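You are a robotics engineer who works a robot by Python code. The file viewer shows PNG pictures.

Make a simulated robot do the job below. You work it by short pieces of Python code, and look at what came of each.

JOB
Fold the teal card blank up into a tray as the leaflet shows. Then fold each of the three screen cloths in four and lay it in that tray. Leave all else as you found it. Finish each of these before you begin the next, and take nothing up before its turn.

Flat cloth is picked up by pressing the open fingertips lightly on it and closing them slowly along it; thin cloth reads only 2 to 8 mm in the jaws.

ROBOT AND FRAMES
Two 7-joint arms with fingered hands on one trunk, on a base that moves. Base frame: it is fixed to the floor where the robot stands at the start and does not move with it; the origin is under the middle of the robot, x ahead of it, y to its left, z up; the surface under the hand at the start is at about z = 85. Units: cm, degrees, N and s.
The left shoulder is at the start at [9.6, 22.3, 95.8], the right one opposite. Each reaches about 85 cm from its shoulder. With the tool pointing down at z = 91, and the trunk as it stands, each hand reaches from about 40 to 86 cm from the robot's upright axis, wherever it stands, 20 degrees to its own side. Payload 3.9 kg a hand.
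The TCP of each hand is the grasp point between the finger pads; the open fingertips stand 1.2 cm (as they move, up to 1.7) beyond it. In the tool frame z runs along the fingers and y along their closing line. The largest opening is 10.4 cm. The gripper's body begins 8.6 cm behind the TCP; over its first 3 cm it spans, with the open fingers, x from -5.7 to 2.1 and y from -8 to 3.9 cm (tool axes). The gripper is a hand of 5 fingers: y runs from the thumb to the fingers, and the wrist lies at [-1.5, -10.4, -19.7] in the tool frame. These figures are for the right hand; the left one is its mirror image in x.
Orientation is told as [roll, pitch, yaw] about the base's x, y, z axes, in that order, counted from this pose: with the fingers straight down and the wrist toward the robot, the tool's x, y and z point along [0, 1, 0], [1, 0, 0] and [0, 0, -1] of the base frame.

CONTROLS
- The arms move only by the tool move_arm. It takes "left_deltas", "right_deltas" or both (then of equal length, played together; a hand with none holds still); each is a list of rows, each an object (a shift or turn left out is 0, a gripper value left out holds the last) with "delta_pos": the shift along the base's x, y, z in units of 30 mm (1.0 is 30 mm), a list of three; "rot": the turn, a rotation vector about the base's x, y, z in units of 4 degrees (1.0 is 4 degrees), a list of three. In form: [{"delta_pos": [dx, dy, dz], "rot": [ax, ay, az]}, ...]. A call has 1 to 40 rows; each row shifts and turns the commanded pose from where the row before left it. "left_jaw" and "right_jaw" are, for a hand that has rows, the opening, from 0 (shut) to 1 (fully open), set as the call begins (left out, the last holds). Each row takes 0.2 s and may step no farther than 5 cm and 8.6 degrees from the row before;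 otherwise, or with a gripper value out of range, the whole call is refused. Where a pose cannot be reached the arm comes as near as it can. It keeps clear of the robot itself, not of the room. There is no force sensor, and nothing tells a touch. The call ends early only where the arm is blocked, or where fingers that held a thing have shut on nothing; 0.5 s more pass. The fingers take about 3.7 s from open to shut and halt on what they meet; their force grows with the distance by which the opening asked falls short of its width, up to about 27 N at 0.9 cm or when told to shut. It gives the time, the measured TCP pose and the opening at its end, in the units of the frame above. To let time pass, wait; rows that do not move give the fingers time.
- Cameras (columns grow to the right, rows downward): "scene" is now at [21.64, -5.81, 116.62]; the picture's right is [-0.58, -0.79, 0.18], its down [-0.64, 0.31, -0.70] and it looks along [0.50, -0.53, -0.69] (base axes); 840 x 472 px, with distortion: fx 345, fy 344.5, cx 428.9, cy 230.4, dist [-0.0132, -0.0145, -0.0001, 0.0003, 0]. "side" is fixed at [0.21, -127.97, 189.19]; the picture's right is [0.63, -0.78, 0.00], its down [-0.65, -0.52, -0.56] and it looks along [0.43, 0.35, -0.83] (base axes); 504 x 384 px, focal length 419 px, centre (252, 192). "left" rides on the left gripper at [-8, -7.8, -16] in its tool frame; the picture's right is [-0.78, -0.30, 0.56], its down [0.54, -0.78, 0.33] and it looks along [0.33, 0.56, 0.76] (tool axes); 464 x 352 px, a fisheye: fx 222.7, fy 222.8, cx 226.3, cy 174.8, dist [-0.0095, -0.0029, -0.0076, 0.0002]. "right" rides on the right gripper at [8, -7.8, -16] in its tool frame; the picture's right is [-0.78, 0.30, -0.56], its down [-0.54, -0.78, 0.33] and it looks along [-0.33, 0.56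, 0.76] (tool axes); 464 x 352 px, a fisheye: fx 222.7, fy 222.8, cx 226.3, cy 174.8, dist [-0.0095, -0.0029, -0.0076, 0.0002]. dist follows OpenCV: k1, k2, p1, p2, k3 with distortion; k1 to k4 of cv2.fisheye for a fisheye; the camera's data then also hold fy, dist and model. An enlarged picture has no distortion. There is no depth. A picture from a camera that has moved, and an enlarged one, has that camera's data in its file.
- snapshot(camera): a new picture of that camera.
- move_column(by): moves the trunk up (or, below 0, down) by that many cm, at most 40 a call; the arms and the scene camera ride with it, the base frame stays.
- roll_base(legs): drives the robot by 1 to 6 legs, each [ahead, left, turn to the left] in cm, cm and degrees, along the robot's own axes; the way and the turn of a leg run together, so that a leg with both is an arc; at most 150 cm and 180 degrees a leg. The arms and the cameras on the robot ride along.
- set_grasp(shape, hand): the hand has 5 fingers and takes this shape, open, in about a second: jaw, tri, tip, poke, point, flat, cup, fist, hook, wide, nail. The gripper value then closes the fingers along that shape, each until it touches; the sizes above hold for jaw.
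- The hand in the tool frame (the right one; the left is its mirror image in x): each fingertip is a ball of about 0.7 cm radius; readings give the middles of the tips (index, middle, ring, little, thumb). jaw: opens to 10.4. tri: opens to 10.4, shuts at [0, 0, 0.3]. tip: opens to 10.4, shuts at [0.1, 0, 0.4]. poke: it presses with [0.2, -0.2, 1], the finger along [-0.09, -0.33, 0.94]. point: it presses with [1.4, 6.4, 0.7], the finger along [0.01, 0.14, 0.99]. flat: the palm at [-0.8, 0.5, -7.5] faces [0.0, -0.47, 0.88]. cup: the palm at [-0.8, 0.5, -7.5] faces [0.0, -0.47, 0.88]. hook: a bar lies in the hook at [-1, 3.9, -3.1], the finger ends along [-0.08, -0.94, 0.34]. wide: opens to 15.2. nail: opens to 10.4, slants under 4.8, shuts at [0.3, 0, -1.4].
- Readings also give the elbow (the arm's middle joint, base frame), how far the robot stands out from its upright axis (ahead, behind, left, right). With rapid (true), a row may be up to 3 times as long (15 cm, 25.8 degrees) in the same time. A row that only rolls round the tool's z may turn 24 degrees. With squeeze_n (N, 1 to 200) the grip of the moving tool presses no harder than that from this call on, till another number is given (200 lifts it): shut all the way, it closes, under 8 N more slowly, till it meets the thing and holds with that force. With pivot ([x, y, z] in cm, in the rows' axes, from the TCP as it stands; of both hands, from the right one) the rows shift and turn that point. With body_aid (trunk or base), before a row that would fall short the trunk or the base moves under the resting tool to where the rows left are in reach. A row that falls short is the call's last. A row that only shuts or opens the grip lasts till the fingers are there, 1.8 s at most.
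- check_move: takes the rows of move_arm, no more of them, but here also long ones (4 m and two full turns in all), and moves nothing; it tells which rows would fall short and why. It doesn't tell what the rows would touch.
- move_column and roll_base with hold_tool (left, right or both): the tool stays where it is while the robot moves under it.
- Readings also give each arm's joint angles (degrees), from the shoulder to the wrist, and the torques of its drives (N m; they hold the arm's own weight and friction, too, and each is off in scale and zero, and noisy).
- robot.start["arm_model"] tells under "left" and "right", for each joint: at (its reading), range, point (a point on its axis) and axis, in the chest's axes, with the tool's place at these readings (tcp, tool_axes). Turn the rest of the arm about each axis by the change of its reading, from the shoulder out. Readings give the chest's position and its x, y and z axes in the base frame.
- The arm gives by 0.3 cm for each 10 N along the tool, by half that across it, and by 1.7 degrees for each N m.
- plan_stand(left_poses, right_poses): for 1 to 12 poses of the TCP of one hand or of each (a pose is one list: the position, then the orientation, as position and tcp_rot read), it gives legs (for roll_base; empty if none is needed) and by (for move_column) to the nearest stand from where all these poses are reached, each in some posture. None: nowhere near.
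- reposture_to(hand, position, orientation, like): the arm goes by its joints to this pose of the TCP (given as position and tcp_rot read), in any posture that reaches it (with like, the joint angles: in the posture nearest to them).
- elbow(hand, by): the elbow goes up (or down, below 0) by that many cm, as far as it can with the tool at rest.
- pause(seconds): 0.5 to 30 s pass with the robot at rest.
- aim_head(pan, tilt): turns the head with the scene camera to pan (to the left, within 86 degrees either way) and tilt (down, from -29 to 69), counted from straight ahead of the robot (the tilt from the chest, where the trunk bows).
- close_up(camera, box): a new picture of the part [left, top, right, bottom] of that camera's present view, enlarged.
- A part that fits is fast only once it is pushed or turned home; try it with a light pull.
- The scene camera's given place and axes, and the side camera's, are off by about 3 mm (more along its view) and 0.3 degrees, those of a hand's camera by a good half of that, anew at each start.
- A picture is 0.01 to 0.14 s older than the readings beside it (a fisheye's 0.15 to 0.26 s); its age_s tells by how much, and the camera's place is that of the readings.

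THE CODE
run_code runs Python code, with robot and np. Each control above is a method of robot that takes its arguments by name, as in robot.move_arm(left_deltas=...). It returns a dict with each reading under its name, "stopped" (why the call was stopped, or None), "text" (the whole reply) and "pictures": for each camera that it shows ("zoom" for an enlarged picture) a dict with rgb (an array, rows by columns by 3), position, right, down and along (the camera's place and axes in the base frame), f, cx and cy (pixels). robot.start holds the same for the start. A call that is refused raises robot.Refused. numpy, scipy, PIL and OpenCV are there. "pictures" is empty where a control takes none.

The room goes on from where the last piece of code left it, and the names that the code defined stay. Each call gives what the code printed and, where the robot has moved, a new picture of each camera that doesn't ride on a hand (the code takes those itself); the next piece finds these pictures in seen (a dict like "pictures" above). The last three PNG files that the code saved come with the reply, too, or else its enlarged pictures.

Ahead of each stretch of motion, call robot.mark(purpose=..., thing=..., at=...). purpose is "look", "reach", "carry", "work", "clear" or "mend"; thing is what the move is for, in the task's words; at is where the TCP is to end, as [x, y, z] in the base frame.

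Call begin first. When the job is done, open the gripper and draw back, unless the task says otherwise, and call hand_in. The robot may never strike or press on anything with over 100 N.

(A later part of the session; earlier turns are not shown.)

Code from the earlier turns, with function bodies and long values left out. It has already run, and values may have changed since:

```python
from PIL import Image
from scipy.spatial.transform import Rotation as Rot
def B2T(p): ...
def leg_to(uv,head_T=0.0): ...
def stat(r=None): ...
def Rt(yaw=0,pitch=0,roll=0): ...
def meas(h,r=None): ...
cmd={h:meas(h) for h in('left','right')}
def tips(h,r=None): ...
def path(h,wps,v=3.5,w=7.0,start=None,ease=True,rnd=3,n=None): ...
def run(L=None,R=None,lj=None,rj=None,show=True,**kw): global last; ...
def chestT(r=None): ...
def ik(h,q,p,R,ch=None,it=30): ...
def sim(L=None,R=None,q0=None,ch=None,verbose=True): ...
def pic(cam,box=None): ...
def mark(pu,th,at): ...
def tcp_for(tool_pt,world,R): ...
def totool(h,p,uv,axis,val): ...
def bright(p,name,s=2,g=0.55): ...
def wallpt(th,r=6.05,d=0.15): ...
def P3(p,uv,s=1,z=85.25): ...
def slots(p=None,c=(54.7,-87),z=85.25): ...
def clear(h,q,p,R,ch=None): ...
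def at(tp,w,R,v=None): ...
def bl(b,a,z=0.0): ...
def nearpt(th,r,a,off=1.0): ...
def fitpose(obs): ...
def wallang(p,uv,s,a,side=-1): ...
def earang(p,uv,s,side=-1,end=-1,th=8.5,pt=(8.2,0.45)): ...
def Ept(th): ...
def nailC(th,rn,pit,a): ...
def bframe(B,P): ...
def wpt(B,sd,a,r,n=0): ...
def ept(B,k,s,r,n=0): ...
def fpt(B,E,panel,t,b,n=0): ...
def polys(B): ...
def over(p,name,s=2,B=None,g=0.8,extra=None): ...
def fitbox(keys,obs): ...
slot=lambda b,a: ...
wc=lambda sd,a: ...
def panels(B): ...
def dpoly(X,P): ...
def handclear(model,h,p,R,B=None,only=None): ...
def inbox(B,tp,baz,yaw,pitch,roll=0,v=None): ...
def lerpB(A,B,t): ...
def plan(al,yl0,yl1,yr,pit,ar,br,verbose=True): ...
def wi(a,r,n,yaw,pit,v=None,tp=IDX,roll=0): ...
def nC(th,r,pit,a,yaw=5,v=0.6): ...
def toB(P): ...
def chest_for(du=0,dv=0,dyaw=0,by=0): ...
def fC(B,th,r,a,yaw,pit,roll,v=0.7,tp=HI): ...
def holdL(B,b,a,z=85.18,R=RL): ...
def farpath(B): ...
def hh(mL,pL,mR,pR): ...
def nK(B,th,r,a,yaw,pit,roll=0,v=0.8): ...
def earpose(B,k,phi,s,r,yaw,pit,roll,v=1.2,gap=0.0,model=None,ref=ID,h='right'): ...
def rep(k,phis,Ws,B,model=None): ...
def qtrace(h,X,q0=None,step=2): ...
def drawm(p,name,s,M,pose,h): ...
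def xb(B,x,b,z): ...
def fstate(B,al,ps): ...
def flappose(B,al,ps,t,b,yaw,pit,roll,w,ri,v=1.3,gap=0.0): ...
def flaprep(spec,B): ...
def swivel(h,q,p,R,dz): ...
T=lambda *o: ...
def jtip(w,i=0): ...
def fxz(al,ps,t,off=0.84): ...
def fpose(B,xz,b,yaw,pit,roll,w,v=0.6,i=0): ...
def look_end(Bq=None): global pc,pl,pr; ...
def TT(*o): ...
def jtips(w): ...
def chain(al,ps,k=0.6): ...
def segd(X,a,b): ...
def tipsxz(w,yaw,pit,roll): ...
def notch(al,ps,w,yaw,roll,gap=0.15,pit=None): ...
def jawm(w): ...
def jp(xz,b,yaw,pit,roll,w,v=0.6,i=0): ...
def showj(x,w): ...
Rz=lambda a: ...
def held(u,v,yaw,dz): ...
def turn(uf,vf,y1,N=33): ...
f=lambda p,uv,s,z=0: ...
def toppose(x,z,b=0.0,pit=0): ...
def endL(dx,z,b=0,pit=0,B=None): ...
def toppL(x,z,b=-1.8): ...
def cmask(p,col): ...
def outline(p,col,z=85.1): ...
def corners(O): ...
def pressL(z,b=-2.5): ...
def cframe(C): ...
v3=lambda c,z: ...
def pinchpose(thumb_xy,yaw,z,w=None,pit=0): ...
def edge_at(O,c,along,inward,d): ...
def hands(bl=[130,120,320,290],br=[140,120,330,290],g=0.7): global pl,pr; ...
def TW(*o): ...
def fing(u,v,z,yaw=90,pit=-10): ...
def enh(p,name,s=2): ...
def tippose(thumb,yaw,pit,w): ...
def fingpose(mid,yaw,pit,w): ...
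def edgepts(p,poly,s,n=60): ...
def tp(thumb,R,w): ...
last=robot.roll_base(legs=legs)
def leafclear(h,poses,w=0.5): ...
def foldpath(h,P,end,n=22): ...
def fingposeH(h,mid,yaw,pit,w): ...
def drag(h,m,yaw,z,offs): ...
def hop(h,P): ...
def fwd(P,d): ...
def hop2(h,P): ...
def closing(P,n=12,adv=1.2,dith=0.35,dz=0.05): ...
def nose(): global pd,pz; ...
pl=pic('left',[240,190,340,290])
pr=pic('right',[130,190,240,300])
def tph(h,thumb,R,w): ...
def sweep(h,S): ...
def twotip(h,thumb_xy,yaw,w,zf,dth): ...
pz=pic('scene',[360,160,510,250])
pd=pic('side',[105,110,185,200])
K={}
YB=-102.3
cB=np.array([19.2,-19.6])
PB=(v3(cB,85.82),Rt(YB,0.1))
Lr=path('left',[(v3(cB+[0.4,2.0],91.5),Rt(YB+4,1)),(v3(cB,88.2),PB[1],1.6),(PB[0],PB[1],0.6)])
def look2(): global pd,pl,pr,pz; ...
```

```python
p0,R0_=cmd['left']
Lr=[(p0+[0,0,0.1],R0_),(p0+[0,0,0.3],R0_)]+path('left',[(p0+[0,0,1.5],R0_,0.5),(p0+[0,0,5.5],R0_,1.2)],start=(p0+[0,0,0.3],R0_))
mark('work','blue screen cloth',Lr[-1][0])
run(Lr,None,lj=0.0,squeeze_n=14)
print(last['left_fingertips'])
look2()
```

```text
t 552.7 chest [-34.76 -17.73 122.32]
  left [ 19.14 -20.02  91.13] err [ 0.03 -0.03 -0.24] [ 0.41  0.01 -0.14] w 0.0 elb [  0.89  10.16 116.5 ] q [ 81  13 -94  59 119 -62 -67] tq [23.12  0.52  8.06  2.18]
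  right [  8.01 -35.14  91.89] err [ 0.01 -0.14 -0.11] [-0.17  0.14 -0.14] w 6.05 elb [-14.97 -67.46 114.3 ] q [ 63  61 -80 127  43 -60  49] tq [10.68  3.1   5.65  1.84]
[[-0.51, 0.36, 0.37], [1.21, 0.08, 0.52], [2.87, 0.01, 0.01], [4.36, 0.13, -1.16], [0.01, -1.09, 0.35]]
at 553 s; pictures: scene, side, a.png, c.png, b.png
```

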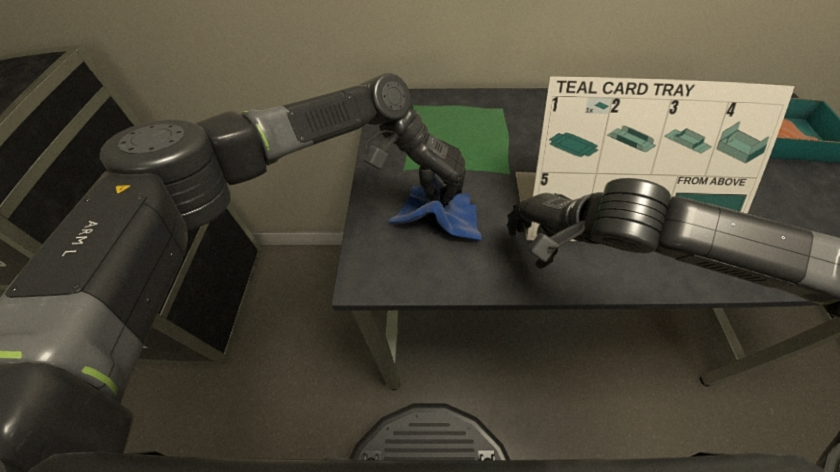

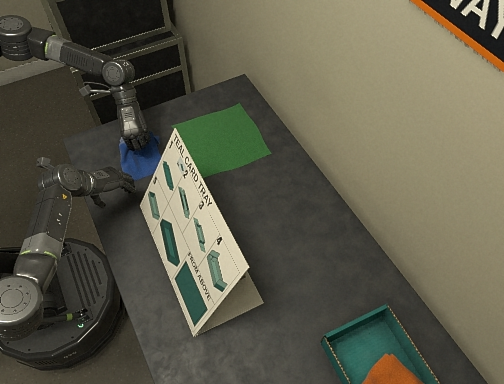

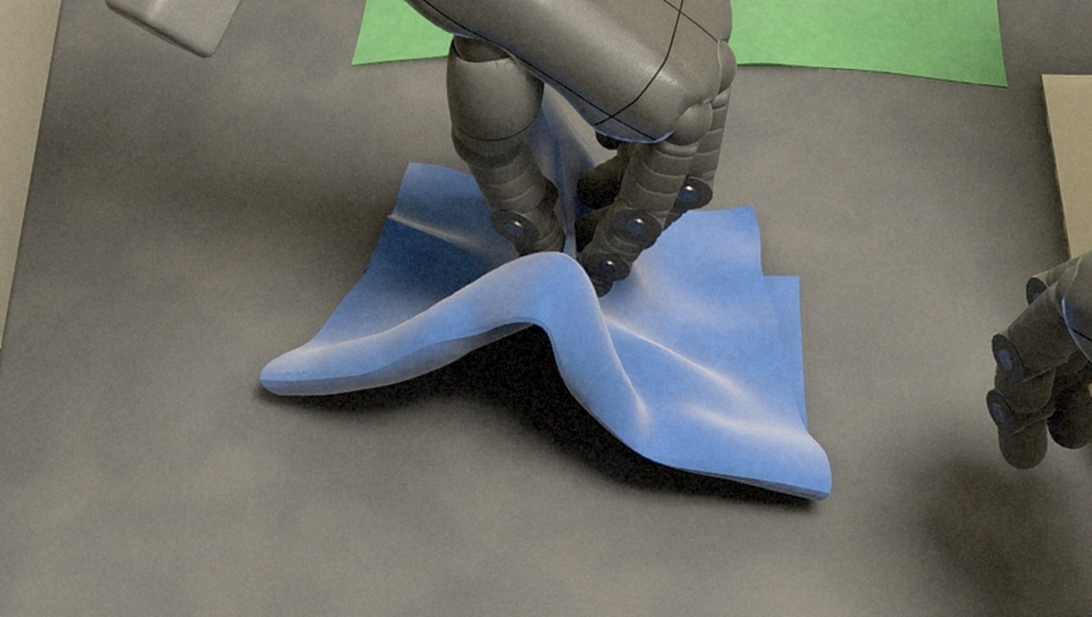

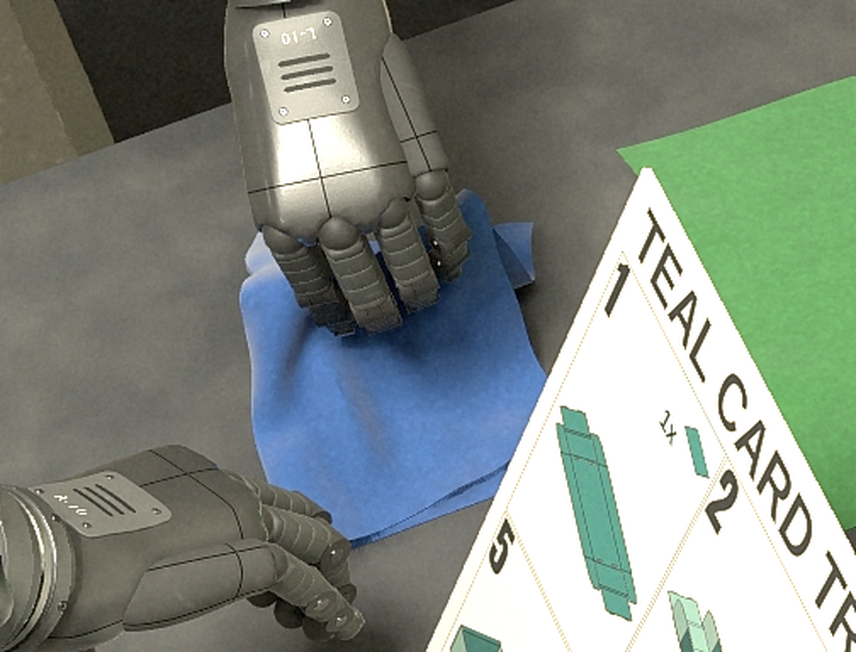

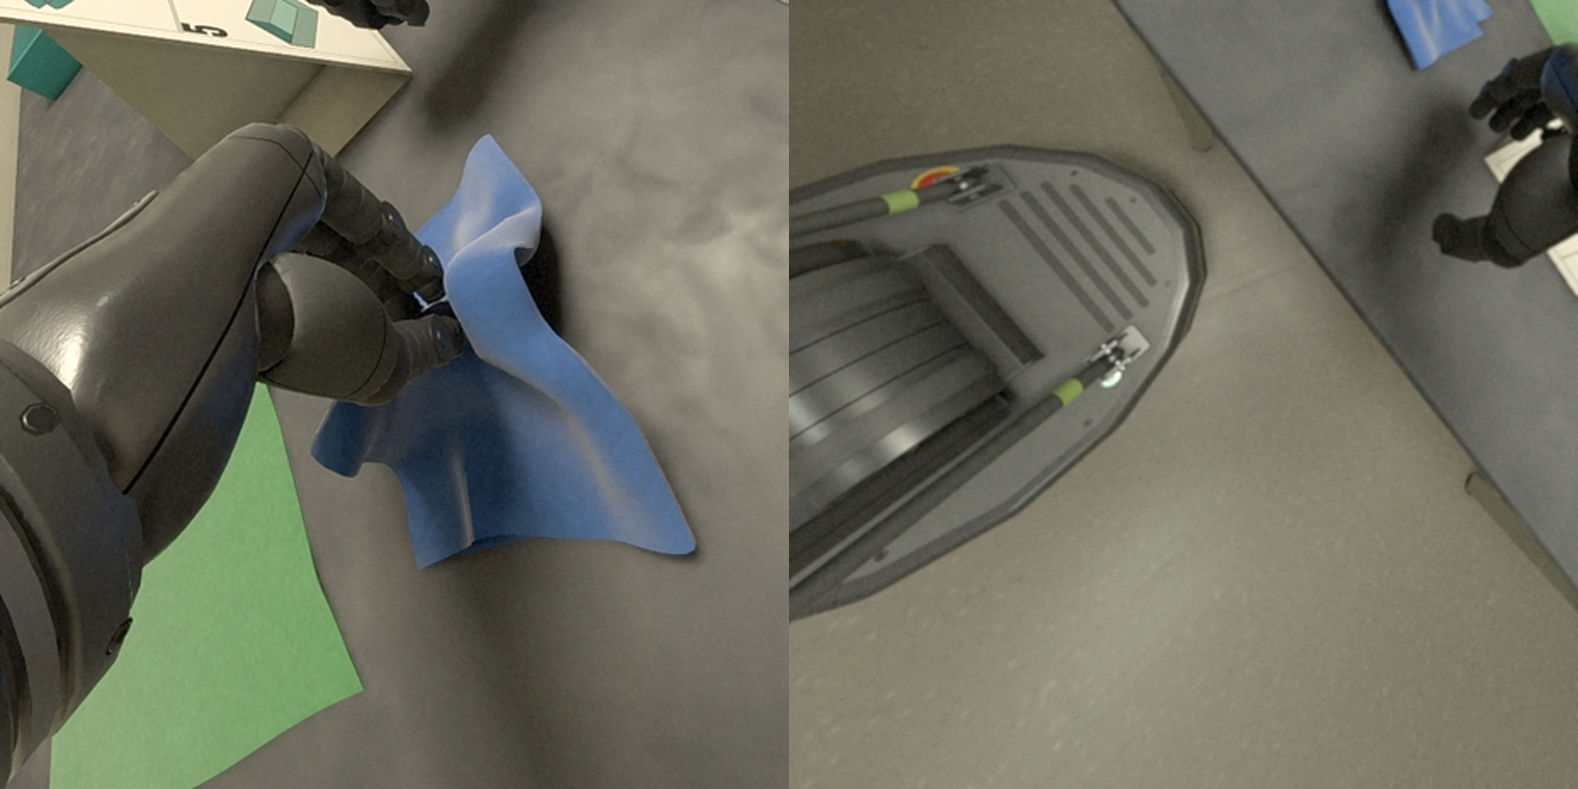

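```python
print(chestT())
def chS(u,v,hd,z):
    cp,C=chestT(); x,y,h=last['robot x, y, heading']; b=B2T([x,y,0]); h0=h+23.06
    Q=Rot.from_euler('z',hd-h0,degrees=True).as_matrix(); c=Q@(cp-b*[1,1,0])+[u,v,0]; c[2]=z; return c,Q@C
def laypath(start,yaw=-93,u=45.8):
    return path('left',[((u,-88,100),Rt(yaw,0)),((u,-95,97),Rt(yaw,-8),1.5),((u-0.3,-102,94),Rt(yaw,-16),1.5),((u-0.6,-108,91.5),Rt(yaw,-22),1.5),((u-0.6,-109,87.6),Rt(yaw,-22),1.2)],start=start)
for st in [(-18,-105,-20,122.3),(-18,-105,-20,127),(-15,-100,-20,122.3),(-14,-98,-30,122.3),(-14,-100,-35,125),(-14,-95,-35,125)]:
    ch=chS(*st)
    cp,C=chestT(); Q=ch[1]@C.T
    rel=lambda P:(Q@(np.array(P[0],float)-cp)+ch[0],Q@P[1])
    sL=rel(((10,-16,108),Rt(-90,0))); sR=rel(cmd['right'])
    c=dict(cmd)
    q=ik('left',last['left_joint angles'],np.array([10,-16,108.]),Rt(-90,0))[0]
    cmd['left']=sL; cmd['right']=sR
    print(st,np.round(sL[0]),np.round(sR[0]), 'leg dist',round(np.hypot(st[0]-4,st[1]+125.6),1))
    Lr=path('left',[((36,-96,106),Rt(-95,0)),((44,-90,102),Rt(-93,0))],start=sL); Lr+=laypath(Lr[-1])
    sim(Lr,None,q0={'left':q},ch=ch)
    cmd.update(c)
```

```text
(array([-34.76, -17.73, 122.32]), array([[ 1.  , -0.  ,  0.01],
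       [ 0.  ,  1.  , -0.  ],
       [-0.01,  0.  ,  1.  ]]))
(-18, -105, -20, 122.3) [  22. -118.  108.] [  14. -135.   92.] leg dist 30.1
34 rows {'left -ikerr': (-0.0, 33, ''), 'left elbowbend': (36.2, 33, ''), 'left limit': (34.2, 33, 4), 'left leaflet': (4.1, 22, 'fore'), 'left wall': (15.7, 15, 'wrist'), 'left table': (8.6, 33, 'palm'), 'arms': (17.0, 0, ('palm', 'cam'))}
   left end q [  83   15 -104   36  112  -66  -57] elbow [ 23.37 -89.22 117.57]
(-18, -105, -20, 127) [  22. -118.  113.] [  14. -135.   97.] leg dist 30.1
34 rows {'left -ikerr': (-0.0, 33, ''), 'left elbowbend': (26.4, 33, ''), 'left limit': (24.4, 33, 4), 'left leaflet': (6.0, 21, 'fore'), 'left wall': (15.7, 15, 'wrist'), 'left table': (8.6, 33, 'palm'), 'arms': (17.0, 0, ('palm', 'cam'))}
   left end q [  78   11 -105   26  114  -64  -63] elbow [ 22.35 -91.58 119.24]
(-15, -100, -20, 122.3) [  25. -113.  108.] [  17. -130.   92.] leg dist 31.9
32 rows {'left -ikerr': (-0.0, 31, ''), 'left elbowbend': (40.6, 31, ''), 'left limit': (34.7, 31, 2), 'left leaflet': (3.9, 30, 'upper'), 'left wall': (15.7, 13, 'wrist'), 'left table': (8.6, 31, 'palm'), 'arms': (17.1, 0, ('palm', 'cam'))}
   left end q [  84   12 -105   41  110  -64  -49] elbow [ 26.07 -86.21 117.85]
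(-14, -98, -30, 122.3) [  24. -118.  108.] [  12. -134.   92.] leg dist 33.0
34 rows {'left -ikerr': (-0.0, 33, ''), 'left elbowbend': (59.3, 33, ''), 'left limit': (34.9, 6, 4), 'left leaflet': (3.5, 33, 'upper'), 'left wall': (15.7, 15, 'wrist'), 'left table': (8.6, 33, 'palm'), 'arms': (16.9, 0, ('palm', 'cam'))}
   left end q [  87   28 -108   59  107  -58  -36] elbow [ 31.15 -82.71 119.46]
(-14, -100, -35, 125) [  22. -123.  111.] [   9. -138.   95.] leg dist 31.3
35 rows {'left -ikerr': (-0.0, 34, ''), 'left elbowbend': (67.5, 34, ''), 'left limit': (29.4, 6, 4), 'left leaflet': (5.9, 34, 'upper'), 'left wall': (15.7, 16, 'wrist'), 'left table': (8.6, 34, 'palm'), 'arms': (16.8, 0, ('palm', 'cam'))}
   left end q [  86   38 -111   67  105  -53  -34] elbow [ 32.83 -82.76 121.87]
(-14, -95, -35, 125) [  22. -118.  111.] [   9. -133.   95.] leg dist 35.5
34 rows {'left -ikerr': (-0.0, 33, ''), 'left elbowbend': (58.2, 33, ''), 'left limit': (32.1, 6, 4), 'left leaflet': (5.0, 33, 'upper'), 'left wall': (15.7, 15, 'wrist'), 'left table': (8.6, 33, 'palm'), 'arms': (16.9, 0, ('palm', 'cam'))}
   left end q [  84   30 -110   58  107  -55  -34] elbow [ 32.37 -82.63 121.03]
at 553 s; pictures: none, as the robot has not moved
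```

```python
p0,R0_=cmd['left']
Lr=path('left',[(p0+[0,0,7],R0_,1.5),((15,-17.5,104),Rt(-98,0),2.0),((9.5,-15,106),Rt(-92,0),2.0)])
sim(Lr,None)
mark('carry','blue screen cloth',(45.2,-109,87.6))
run(Lr,None)
print(last['left_fingertips'])
pz=pic('scene',[330,110,510,260]); bright(pz,'a.png',1.3,0.7)
pd=pic('side',[60,60,170,170]); bright(pd,'c.png',1.7,0.8)
hands([100,100,340,340],[100,0,340,240])
```

```text
14 rows {'left -ikerr': (-0.0, 13, ''), 'left elbowbend': (59.4, 0, ''), 'left limit': (36.2, 0, 2), 'left leaflet': (13.0, 0, 'palm'), 'left wall': (40.7, 3, 'wrist'), 'left table': (13.7, 0, 'palm'), 'arms': (13.2, 0, ('palm', 'palm'))}
   left end q [ 99  35 -94 101 115 -57 -33] elbow [ -3.15  21.99 125.96]
t 556.1 chest [-34.85 -17.67 122.62]
  left [  9.54 -15.   105.77] err [ 0.04 -0.   -0.23] [0.5  0.08 0.16] w 0.0 elb [ -3.32  21.84 126.5 ] q [ 99  35 -96 100 116 -56 -33] tq [19.51 -0.2   9.86  0.04]
  right [  8.01 -35.11  91.88] err [ 0.01 -0.11 -0.12] [-0.17  0.14 -0.14] w 6.05 elb [-15.01 -67.36 114.4 ] q [ 62  60 -80 127  43 -60  49] tq [11.04  3.17  5.83  2.26]
[[-0.51, 0.36, 0.37], [1.21, 0.08, 0.52], [2.87, 0.01, 0.01], [4.36, 0.13, -1.16], [0.01, -1.09, 0.35]]
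at 557 s; pictures: scene, side, a.png, c.png, b.png
```

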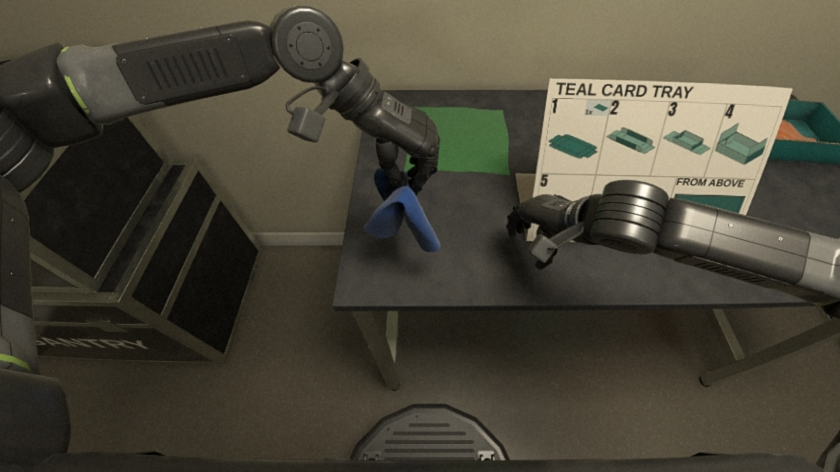

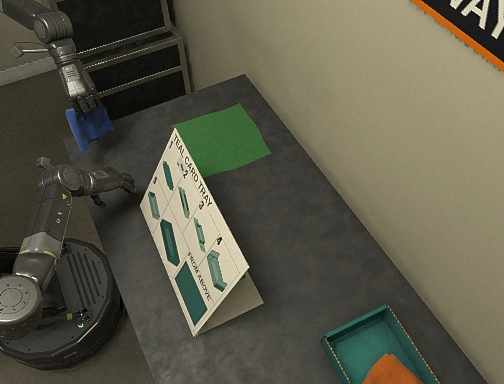

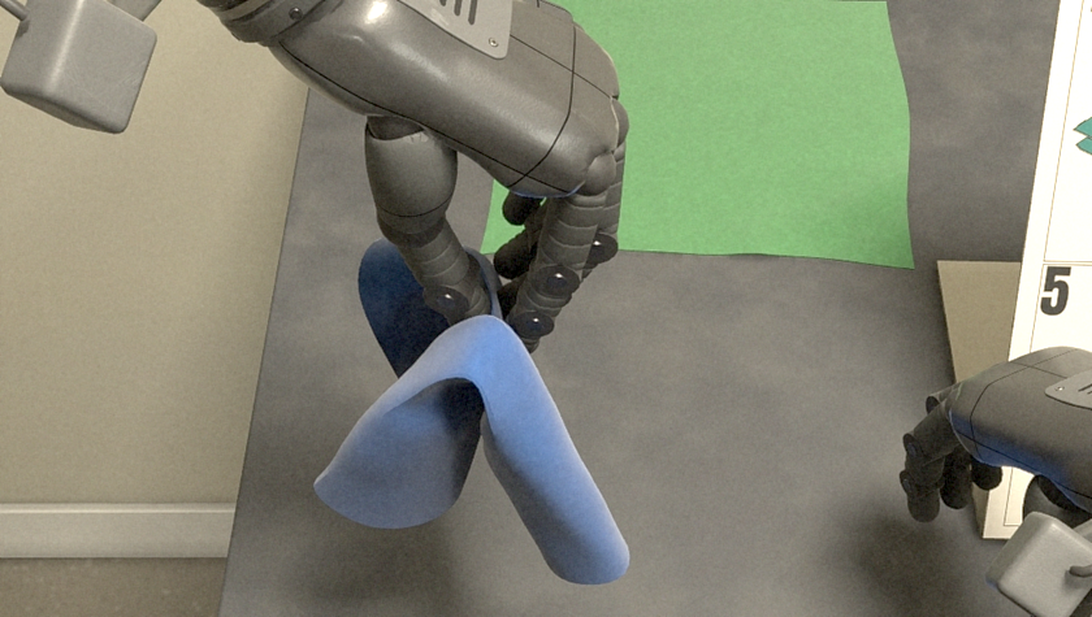

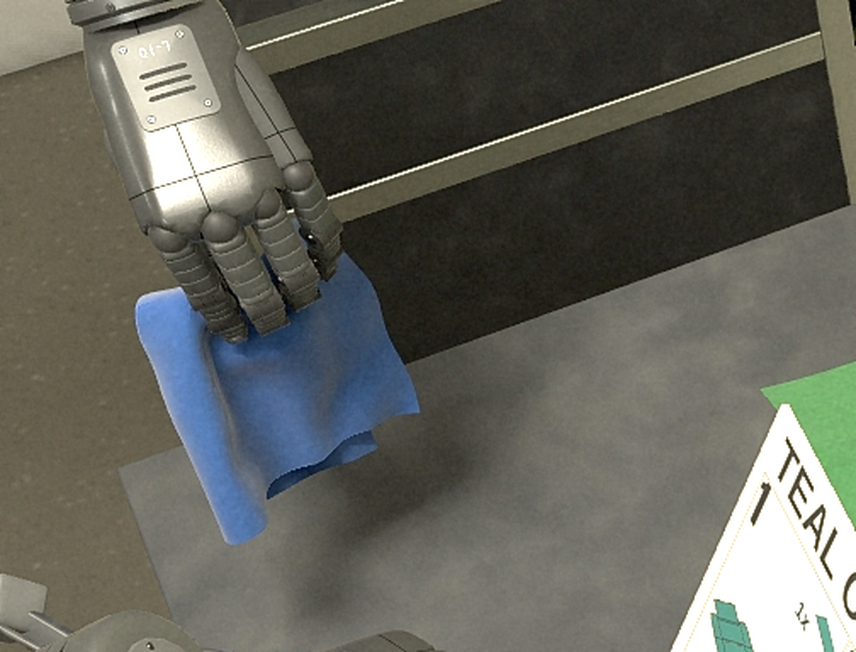

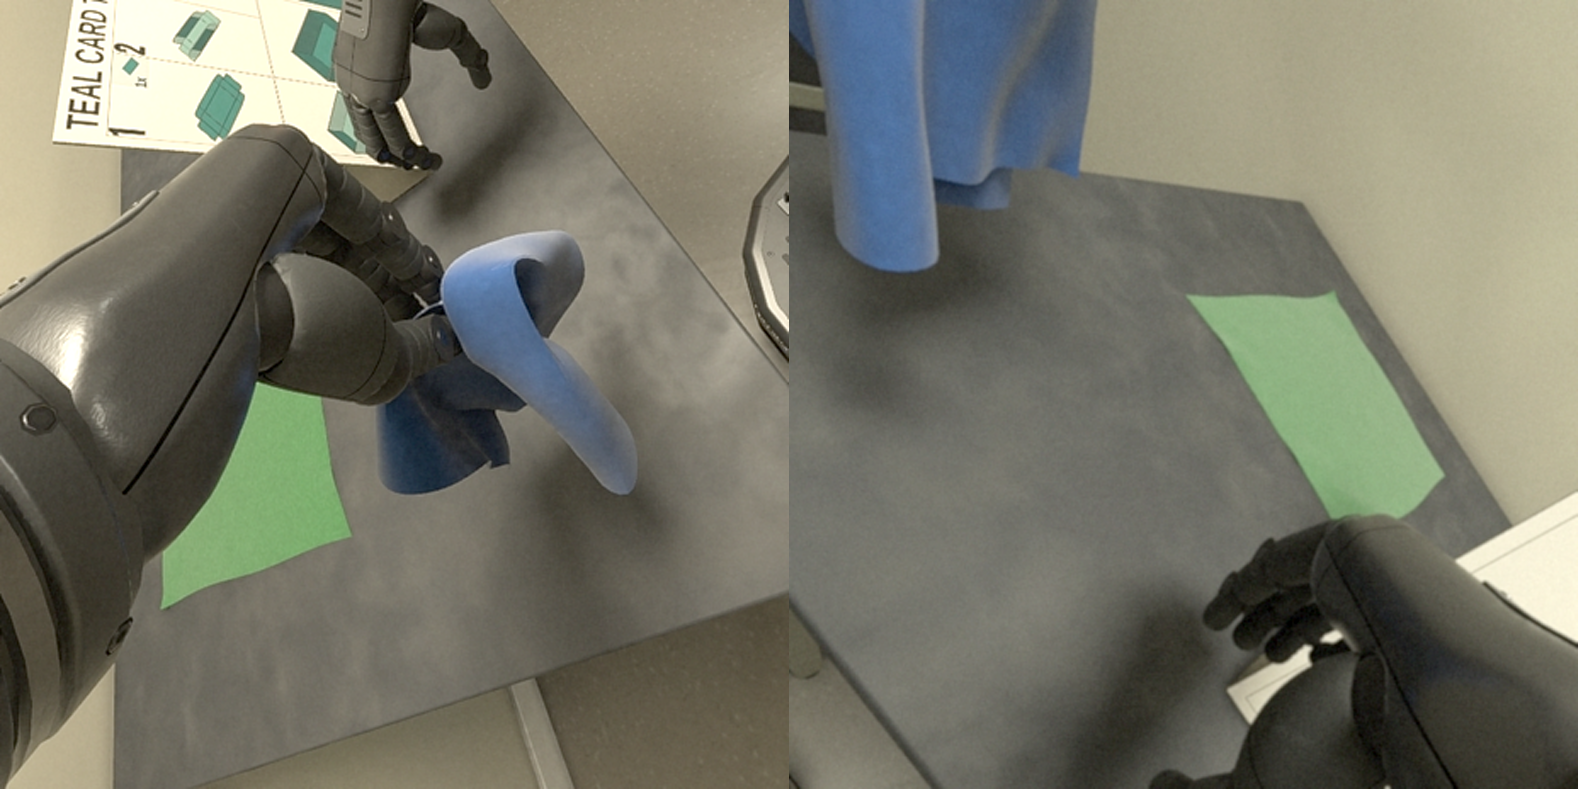

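```python
def leg_between(a,b):
    th=np.radians(b[2]-a[2]); d=Rot.from_euler('z',-a[2],degrees=True).apply([b[0]-a[0],b[1]-a[1],0])[:2]
    if abs(th)>1e-4: d=np.linalg.solve(np.array([[np.sin(th),-(1-np.cos(th))],[1-np.cos(th),np.sin(th)]])/th,d)
    return [float(d[0]),float(d[1]),float(np.degrees(th))]
mark('carry','blue screen cloth',(45.2,-109,87.6))
last=robot.move_column(by=3)
stat()
l1=leg_to([-33,-84],0); l2=leg_between((-33,-84,0),(-15,-99,-32)); print(l1,l2)
last=robot.roll_base(legs=[l1,l2])
for h in cmd: cmd[h]=meas(h)
stat()
```

```text
t 558.0 stopped None base [-32.54 -17.45] 0.1 chest [-35.05 -17.69 125.23]
  left [  9.53 -14.95 108.75] [ -0.2    0.4  -91.84] w 0.0 jaw elbow [ -3.05  19.68 117.6 ] q [ 73.1  30.2 -60.7  99.9  94.9 -79.5 -26.6]
  right [  8.05 -35.14  94.84] [-0.1   0.2  24.86] w 6.05 jaw elbow [-17.26 -65.93 111.  ] q [ 41.1  55.6 -54.6 126.3  42.7 -68.9  38.1]
[-0.49025380608353664, -66.54770331743613, -0.05999999999999873] [21.718447159656044, -9.581499216647709, -32.0]
t 571.7 stopped None base [-13.55 -97.6 ] -32.4 chest [-15.75 -96.41 125.24]
  left [  23.4  -118.02  108.72] [   0.      0.3  -124.24] w 0.0 jaw elbow [ 31.28 -81.89 117.6 ] q [ 73.1  30.3 -60.8  99.9  94.8 -79.2 -26.7]
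  right [  11.31 -134.21   94.82] [-0.1   0.3  -7.54] w 6.05 jaw elbow [ -26.59 -146.63  111.1 ] q [ 41.3  55.5 -54.7 126.3  42.8 -68.9  38.1]
at 572 s; pictures: scene, side
```

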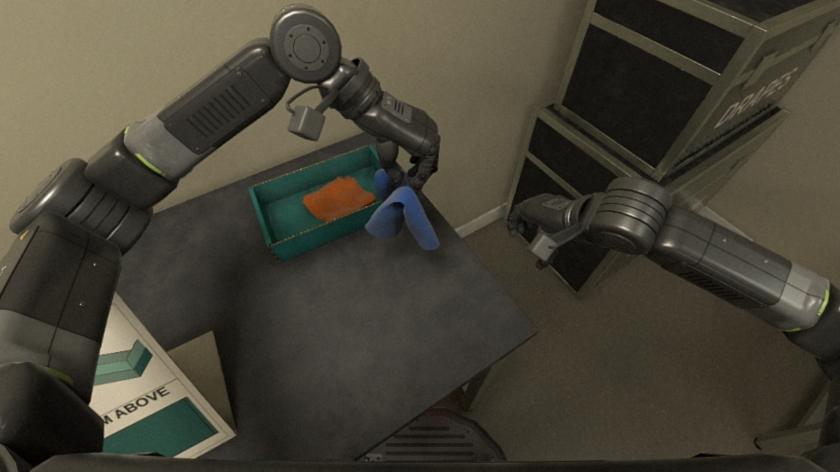

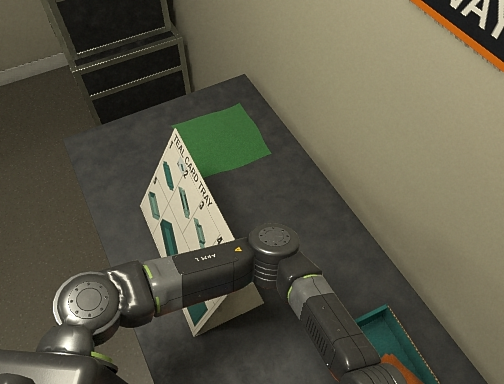

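```python
ps=pic('side',[120,110,290,350]); bright(ps,'a.png',2,1.0)
a=np.asarray(robot.start['pictures']['side']['rgb']); b=np.asarray(seen['side']['rgb'])
Image.fromarray(np.hstack([a[110:350,120:290],b[110:350,120:290]])).resize((1360,960),Image.LANCZOS).save('b.png')
pz=pic('scene',[230,130,450,270]); bright(pz,'c.png',1.4,0.8)
sim([cmd['left']],None)
```

```text
1 rows {'left -ikerr': (-0.0, 0, ''), 'left elbowbend': (99.6, 0, ''), 'left limit': (35.8, 0, 6), 'left leaflet': (1.8, 0, 'upper'), 'left wall': (32.1, 0, 'upper'), 'left table': (27.1, 0, 'upper'), 'arms': (15.8, 0, ('palm', 'cam'))}
   left end q [ 73  30 -61 100  95 -79 -27] elbow [ 31.41 -82.07 117.56]
at 573 s; pictures: a.png, b.png, c.png
```

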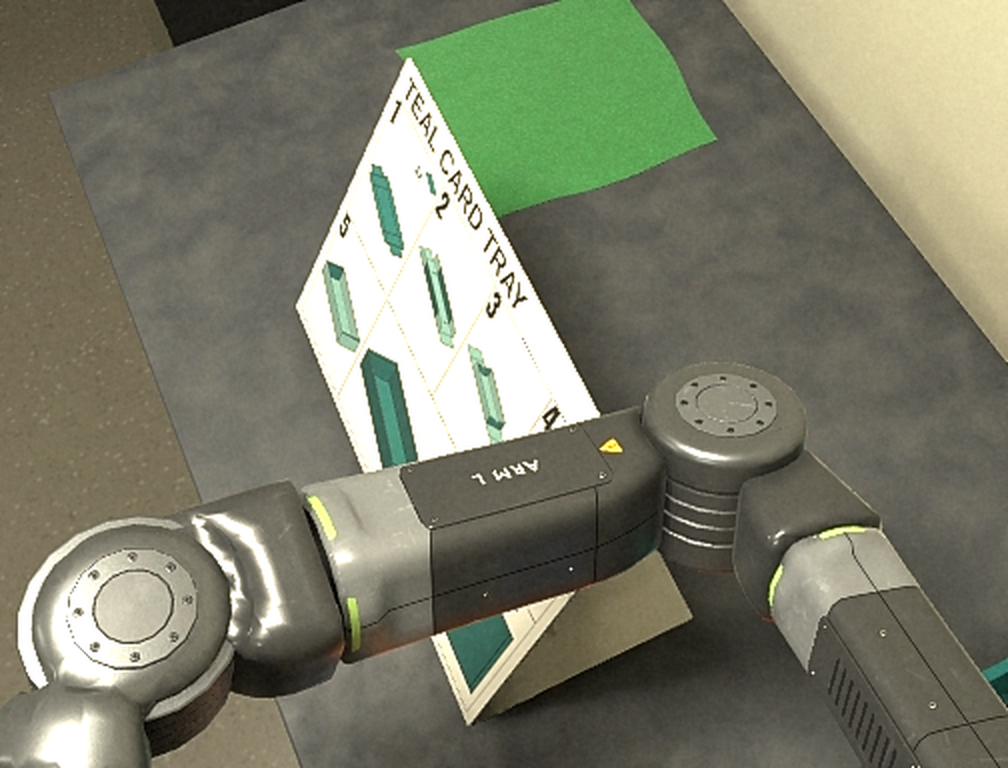

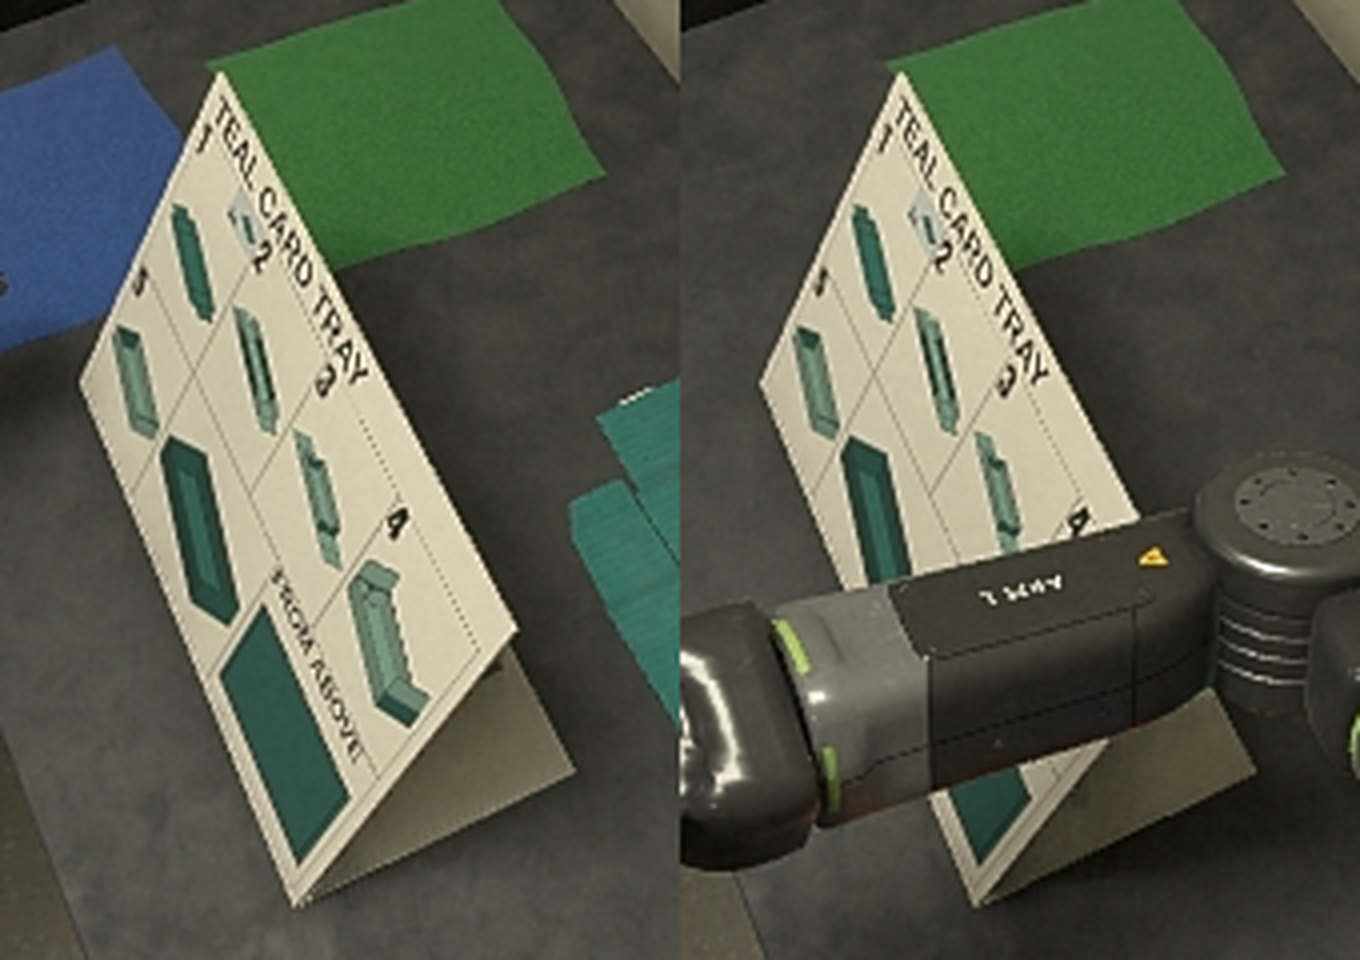

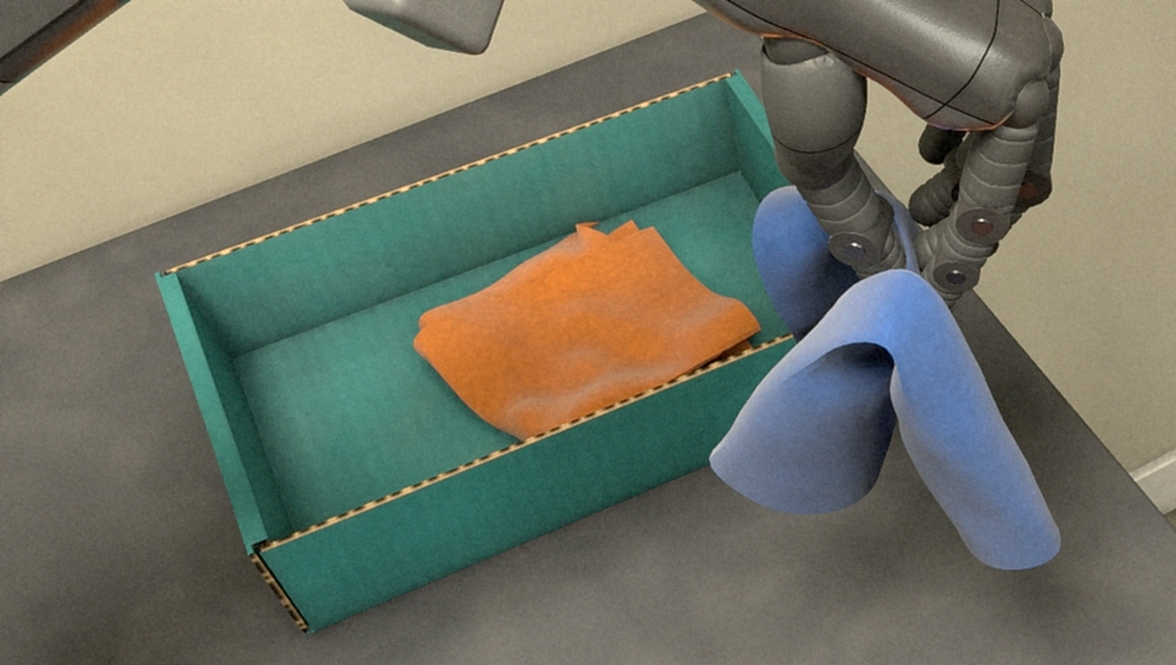

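```python
for n,uv,z in [('FL top out',(157,273),91.35),('NL top out',(247,551),91.35),('NL bot',(310,631),85.0),('FL floor in',(232,357),85.25),('FR floor in',(740,171),85.25),('FR top',(737,70),91.35),('orange L',(413,343),85.6),('orange R',(760,330),85.6)]:
    print(n,np.round(P3(pz,uv,1.4,z),1))
p0,R0_=cmd['left']
q1=swivel('left',last['left_joint angles'],p0,R0_,11); print(np.round(q1))
Lr=path('left',[((37,-101,108),Rt(-103,0)),((45.5,-90,103),Rt(-93,0))]); Lr2=laypath(Lr[-1])
q=sim(Lr,None,q0={'left':q1}); c=dict(cmd); cmd['left']=Lr[-1]; sim(Lr2,None,q0=q); cmd.update(c)
# measure the hanging packet in tool axes
pl2=pic('left',[150,150,330,330]); bright(pl2,'a.png',2,0.7)
```

```text
FL top out [ 56.6 -95.8  91.4]
NL top out [ 39.2 -94.6  91.4]
NL bot [ 39.  -94.9  85. ]
FL floor in [ 56.2 -96.7  85.2]
FR floor in [  54.5 -123.6   85.2]
FR top [  54.9 -124.6   91.4]
orange L [  51.9 -104.5   85.6]
orange R [  43.5 -119.2   85.6]
[ 98.  35. -94. 100. 115. -57. -33.]
13 rows {'left -ikerr': (-0.0, 12, ''), 'left elbowbend': (88.4, 12, ''), 'left limit': (39.9, 4, 4), 'left leaflet': (8.6, 12, 'fore'), 'left wall': (16.0, 12, 'wrist'), 'left table': (24.8, 12, 'palm'), 'arms': (16.7, 0, ('palm', 'cam'))}
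   left end q [ 92  74 -96  88 120 -61 -55] elbow [ 25.36 -59.13 125.28]
21 rows {'left -ikerr': (-0.0, 20, ''), 'left elbowbend': (59.5, 20, ''), 'left limit': (39.7, 18, 3), 'left leaflet': (4.8, 20, 'upper'), 'left wall': (15.7, 2, 'wrist'), 'left table': (8.6, 20, 'palm'), 'arms': (31.9, 20, ('cam', 'palm'))}
   left end q [  83   30 -107   60  104  -56  -35] elbow [ 31.94 -82.74 120.71]
at 573 s; pictures: a.png
```

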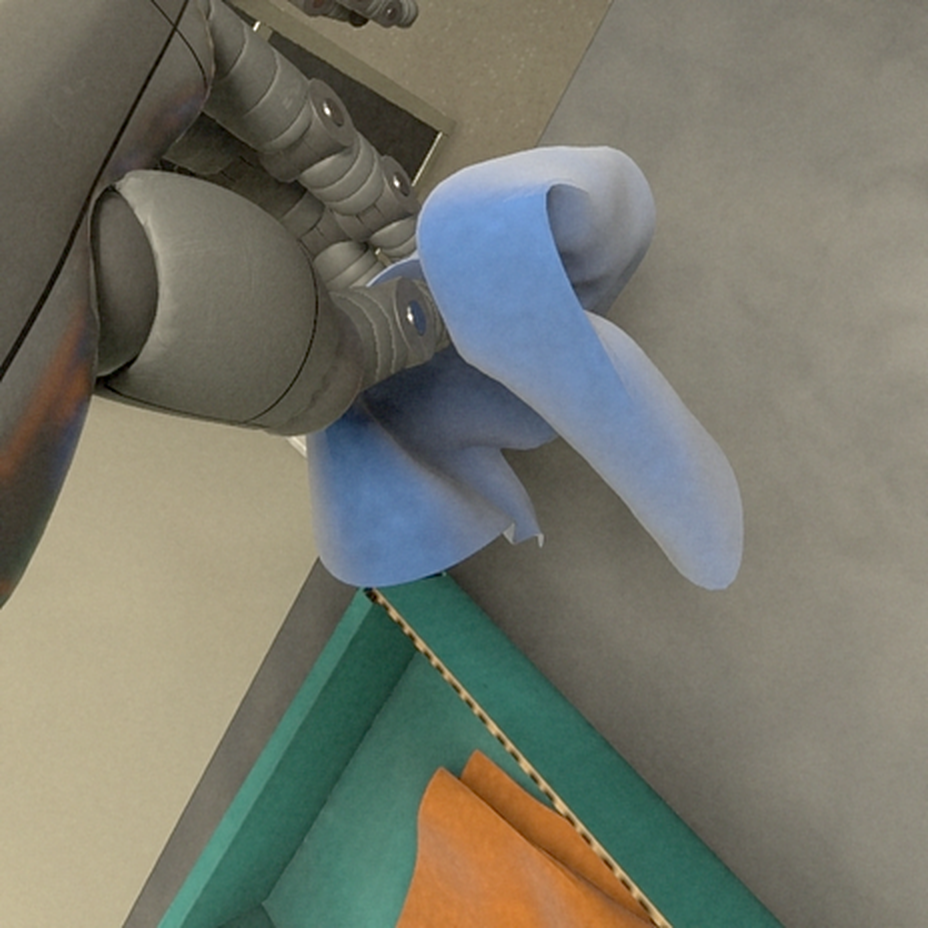

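```python
mark('carry','blue screen cloth',(45.7,-108.2,88.6))
last=robot.elbow(hand='left',by=12); stat()
YT=-93.2
Lr=path('left',[((36,-102,108),Rt(-103,0)),((45,-89.5,105),Rt(YT,0)),((46.7,-87.5,101),Rt(YT,0),2.2),((46.6,-89.5,97.8),Rt(YT,-2),1.6)])
sim(Lr,None)
run(Lr,None)
def look3():
    global pz,pd,pl
    pz=pic('scene',[190,110,410,270]); bright(pz,'a.png',1.4,0.8)
    pd=pic('side',[270,260,440,384]); bright(pd,'c.png',1.3,0.8)
    pl=pic('left',[130,110,370,350]); bright(pl,'b.png',2,0.7)
look3()
```

```text
t 574.4 stopped None base [-13.55 -97.6 ] -32.4 chest [-15.79 -96.32 125.37]
  left [  23.36 -117.95  108.74] [   0.      0.3  -124.24] w 0.0 jaw elbow [ 31.94 -79.87 129.6 ] q [ 99.2  34.8 -96.3  99.9 116.5 -55.6 -33.8]
  right [  11.29 -134.15   94.84] [-0.1   0.2  -7.54] w 6.05 jaw elbow [ -26.55 -146.72  111.3 ] q [ 41.5  55.7 -55.3 126.2  42.6 -68.5  38.3]
17 rows {'left -ikerr': (-0.0, 16, ''), 'left elbowbend': (83.6, 16, ''), 'left limit': (39.4, 4, 4), 'left leaflet': (7.2, 16, 'fore'), 'left wall': (14.8, 14, 'wrist'), 'left table': (19.6, 16, 'palm'), 'arms': (16.7, 0, ('palm', 'cam'))}
   left end q [  89   71 -102   84  122  -56  -61] elbow [ 26.37 -60.44 124.65]
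t 579.1 chest [-15.76 -96.15 125.32]
  left [ 46.59 -89.43  97.89] err [-0.01  0.07  0.09] [ 0.   -0.    0.06] w 0.0 elb [ 26.14 -60.39 124.7 ] q [  89   71 -102   84  122  -56  -61] tq [15.49  0.01  9.54  1.55]
  right [  11.31 -134.01   94.9 ] err [-0.    0.21  0.08] [-0.11 -0.09  0.  ] w 6.05 elb [ -26.55 -146.72  111.2 ] q [ 42  56 -55 126  43 -69  38] tq [10.36  4.58  5.44  2.73]
at 580 s; pictures: scene, side, a.png, c.png, b.png
```

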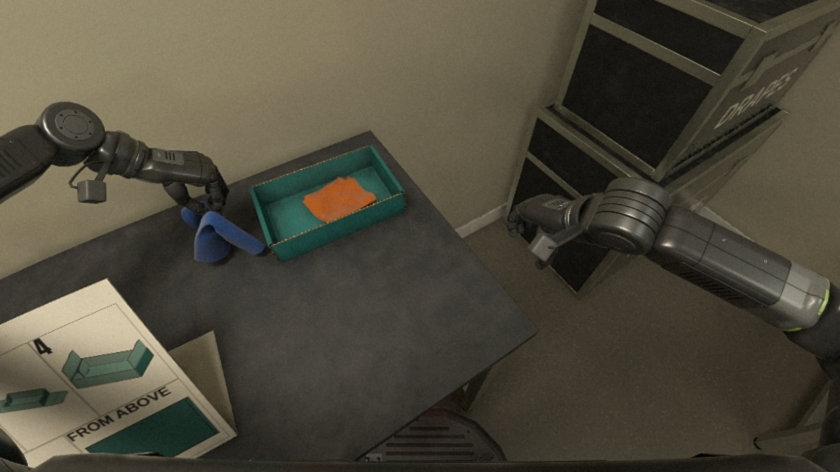

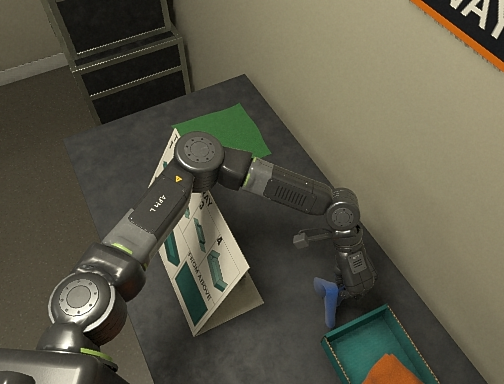

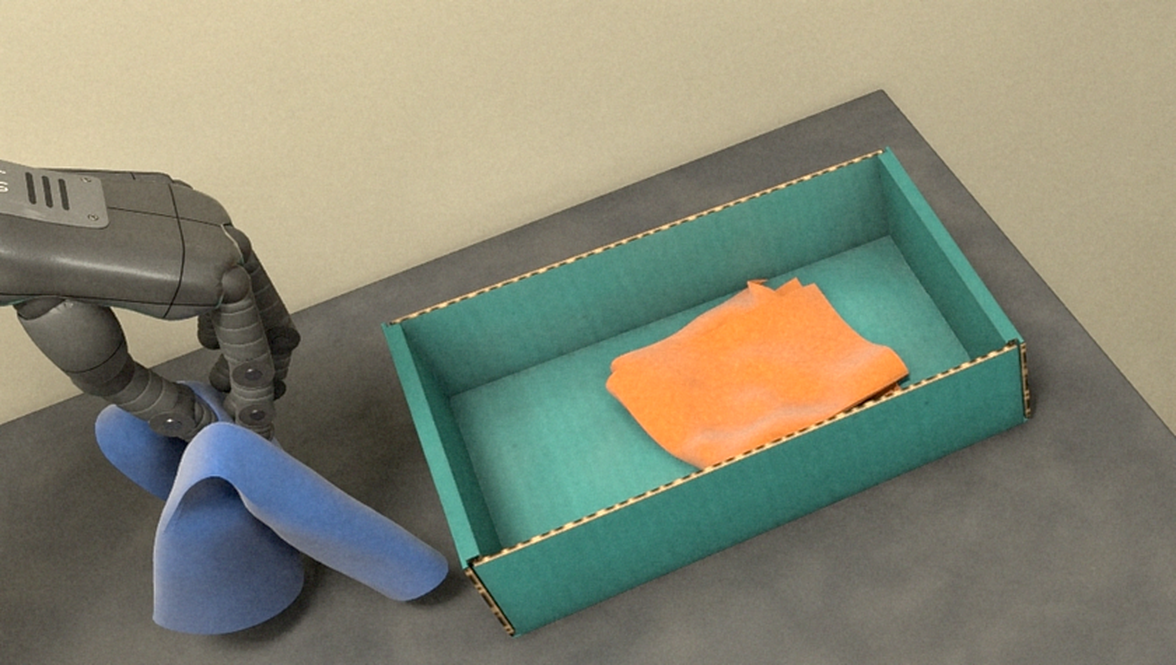

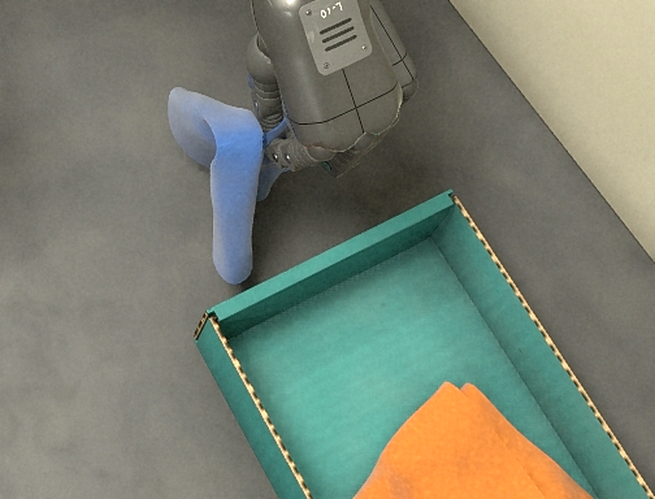

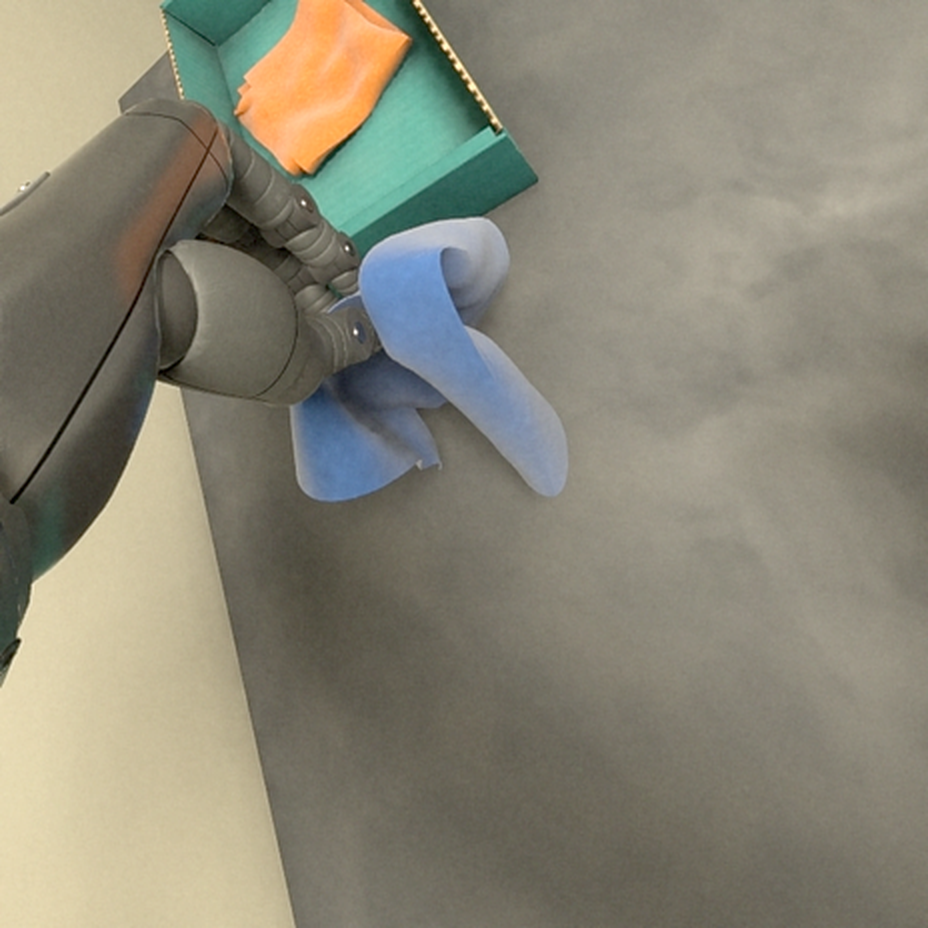

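```python
Lr=path('left',[((46.4,-95.5,97.0),Rt(YT,-9),1.4),((46.1,-101.5,94.2),Rt(YT,-17),1.3)])
sim(Lr,None)
run(Lr,None)
look3()
```

```text
12 rows {'left -ikerr': (-0.0, 11, ''), 'left elbowbend': (75.3, 11, ''), 'left limit': (38.2, 11, 3), 'left leaflet': (7.2, 0, 'fore'), 'left wall': (14.9, 0, 'wrist'), 'left table': (15.5, 11, 'palm'), 'arms': (33.6, 0, ('upper', 'upper'))}
   left end q [  91   46 -109   75  108  -56  -38] elbow [ 31.86 -73.17 124.93]
t 582.2 chest [-15.73 -96.26 125.2 ]
  left [  46.11 -101.53   94.3 ] err [ 0.01 -0.03  0.1 ] [-0.2  -0.08  0.03] w 0.0 elb [ 31.64 -73.04 125.  ] q [  91   47 -108   76  108  -56  -38] tq [21.38  0.64  8.47  0.7 ]
  right [  11.33 -134.09   94.86] err [0.01 0.12 0.04] [-0.11 -0.09  0.  ] w 6.05 elb [ -26.55 -146.72  111.2 ] q [ 42  56 -55 126  43 -69  38] tq [10.27  4.19  5.47  2.46]
at 583 s; pictures: scene, side, a.png, c.png, b.png
```

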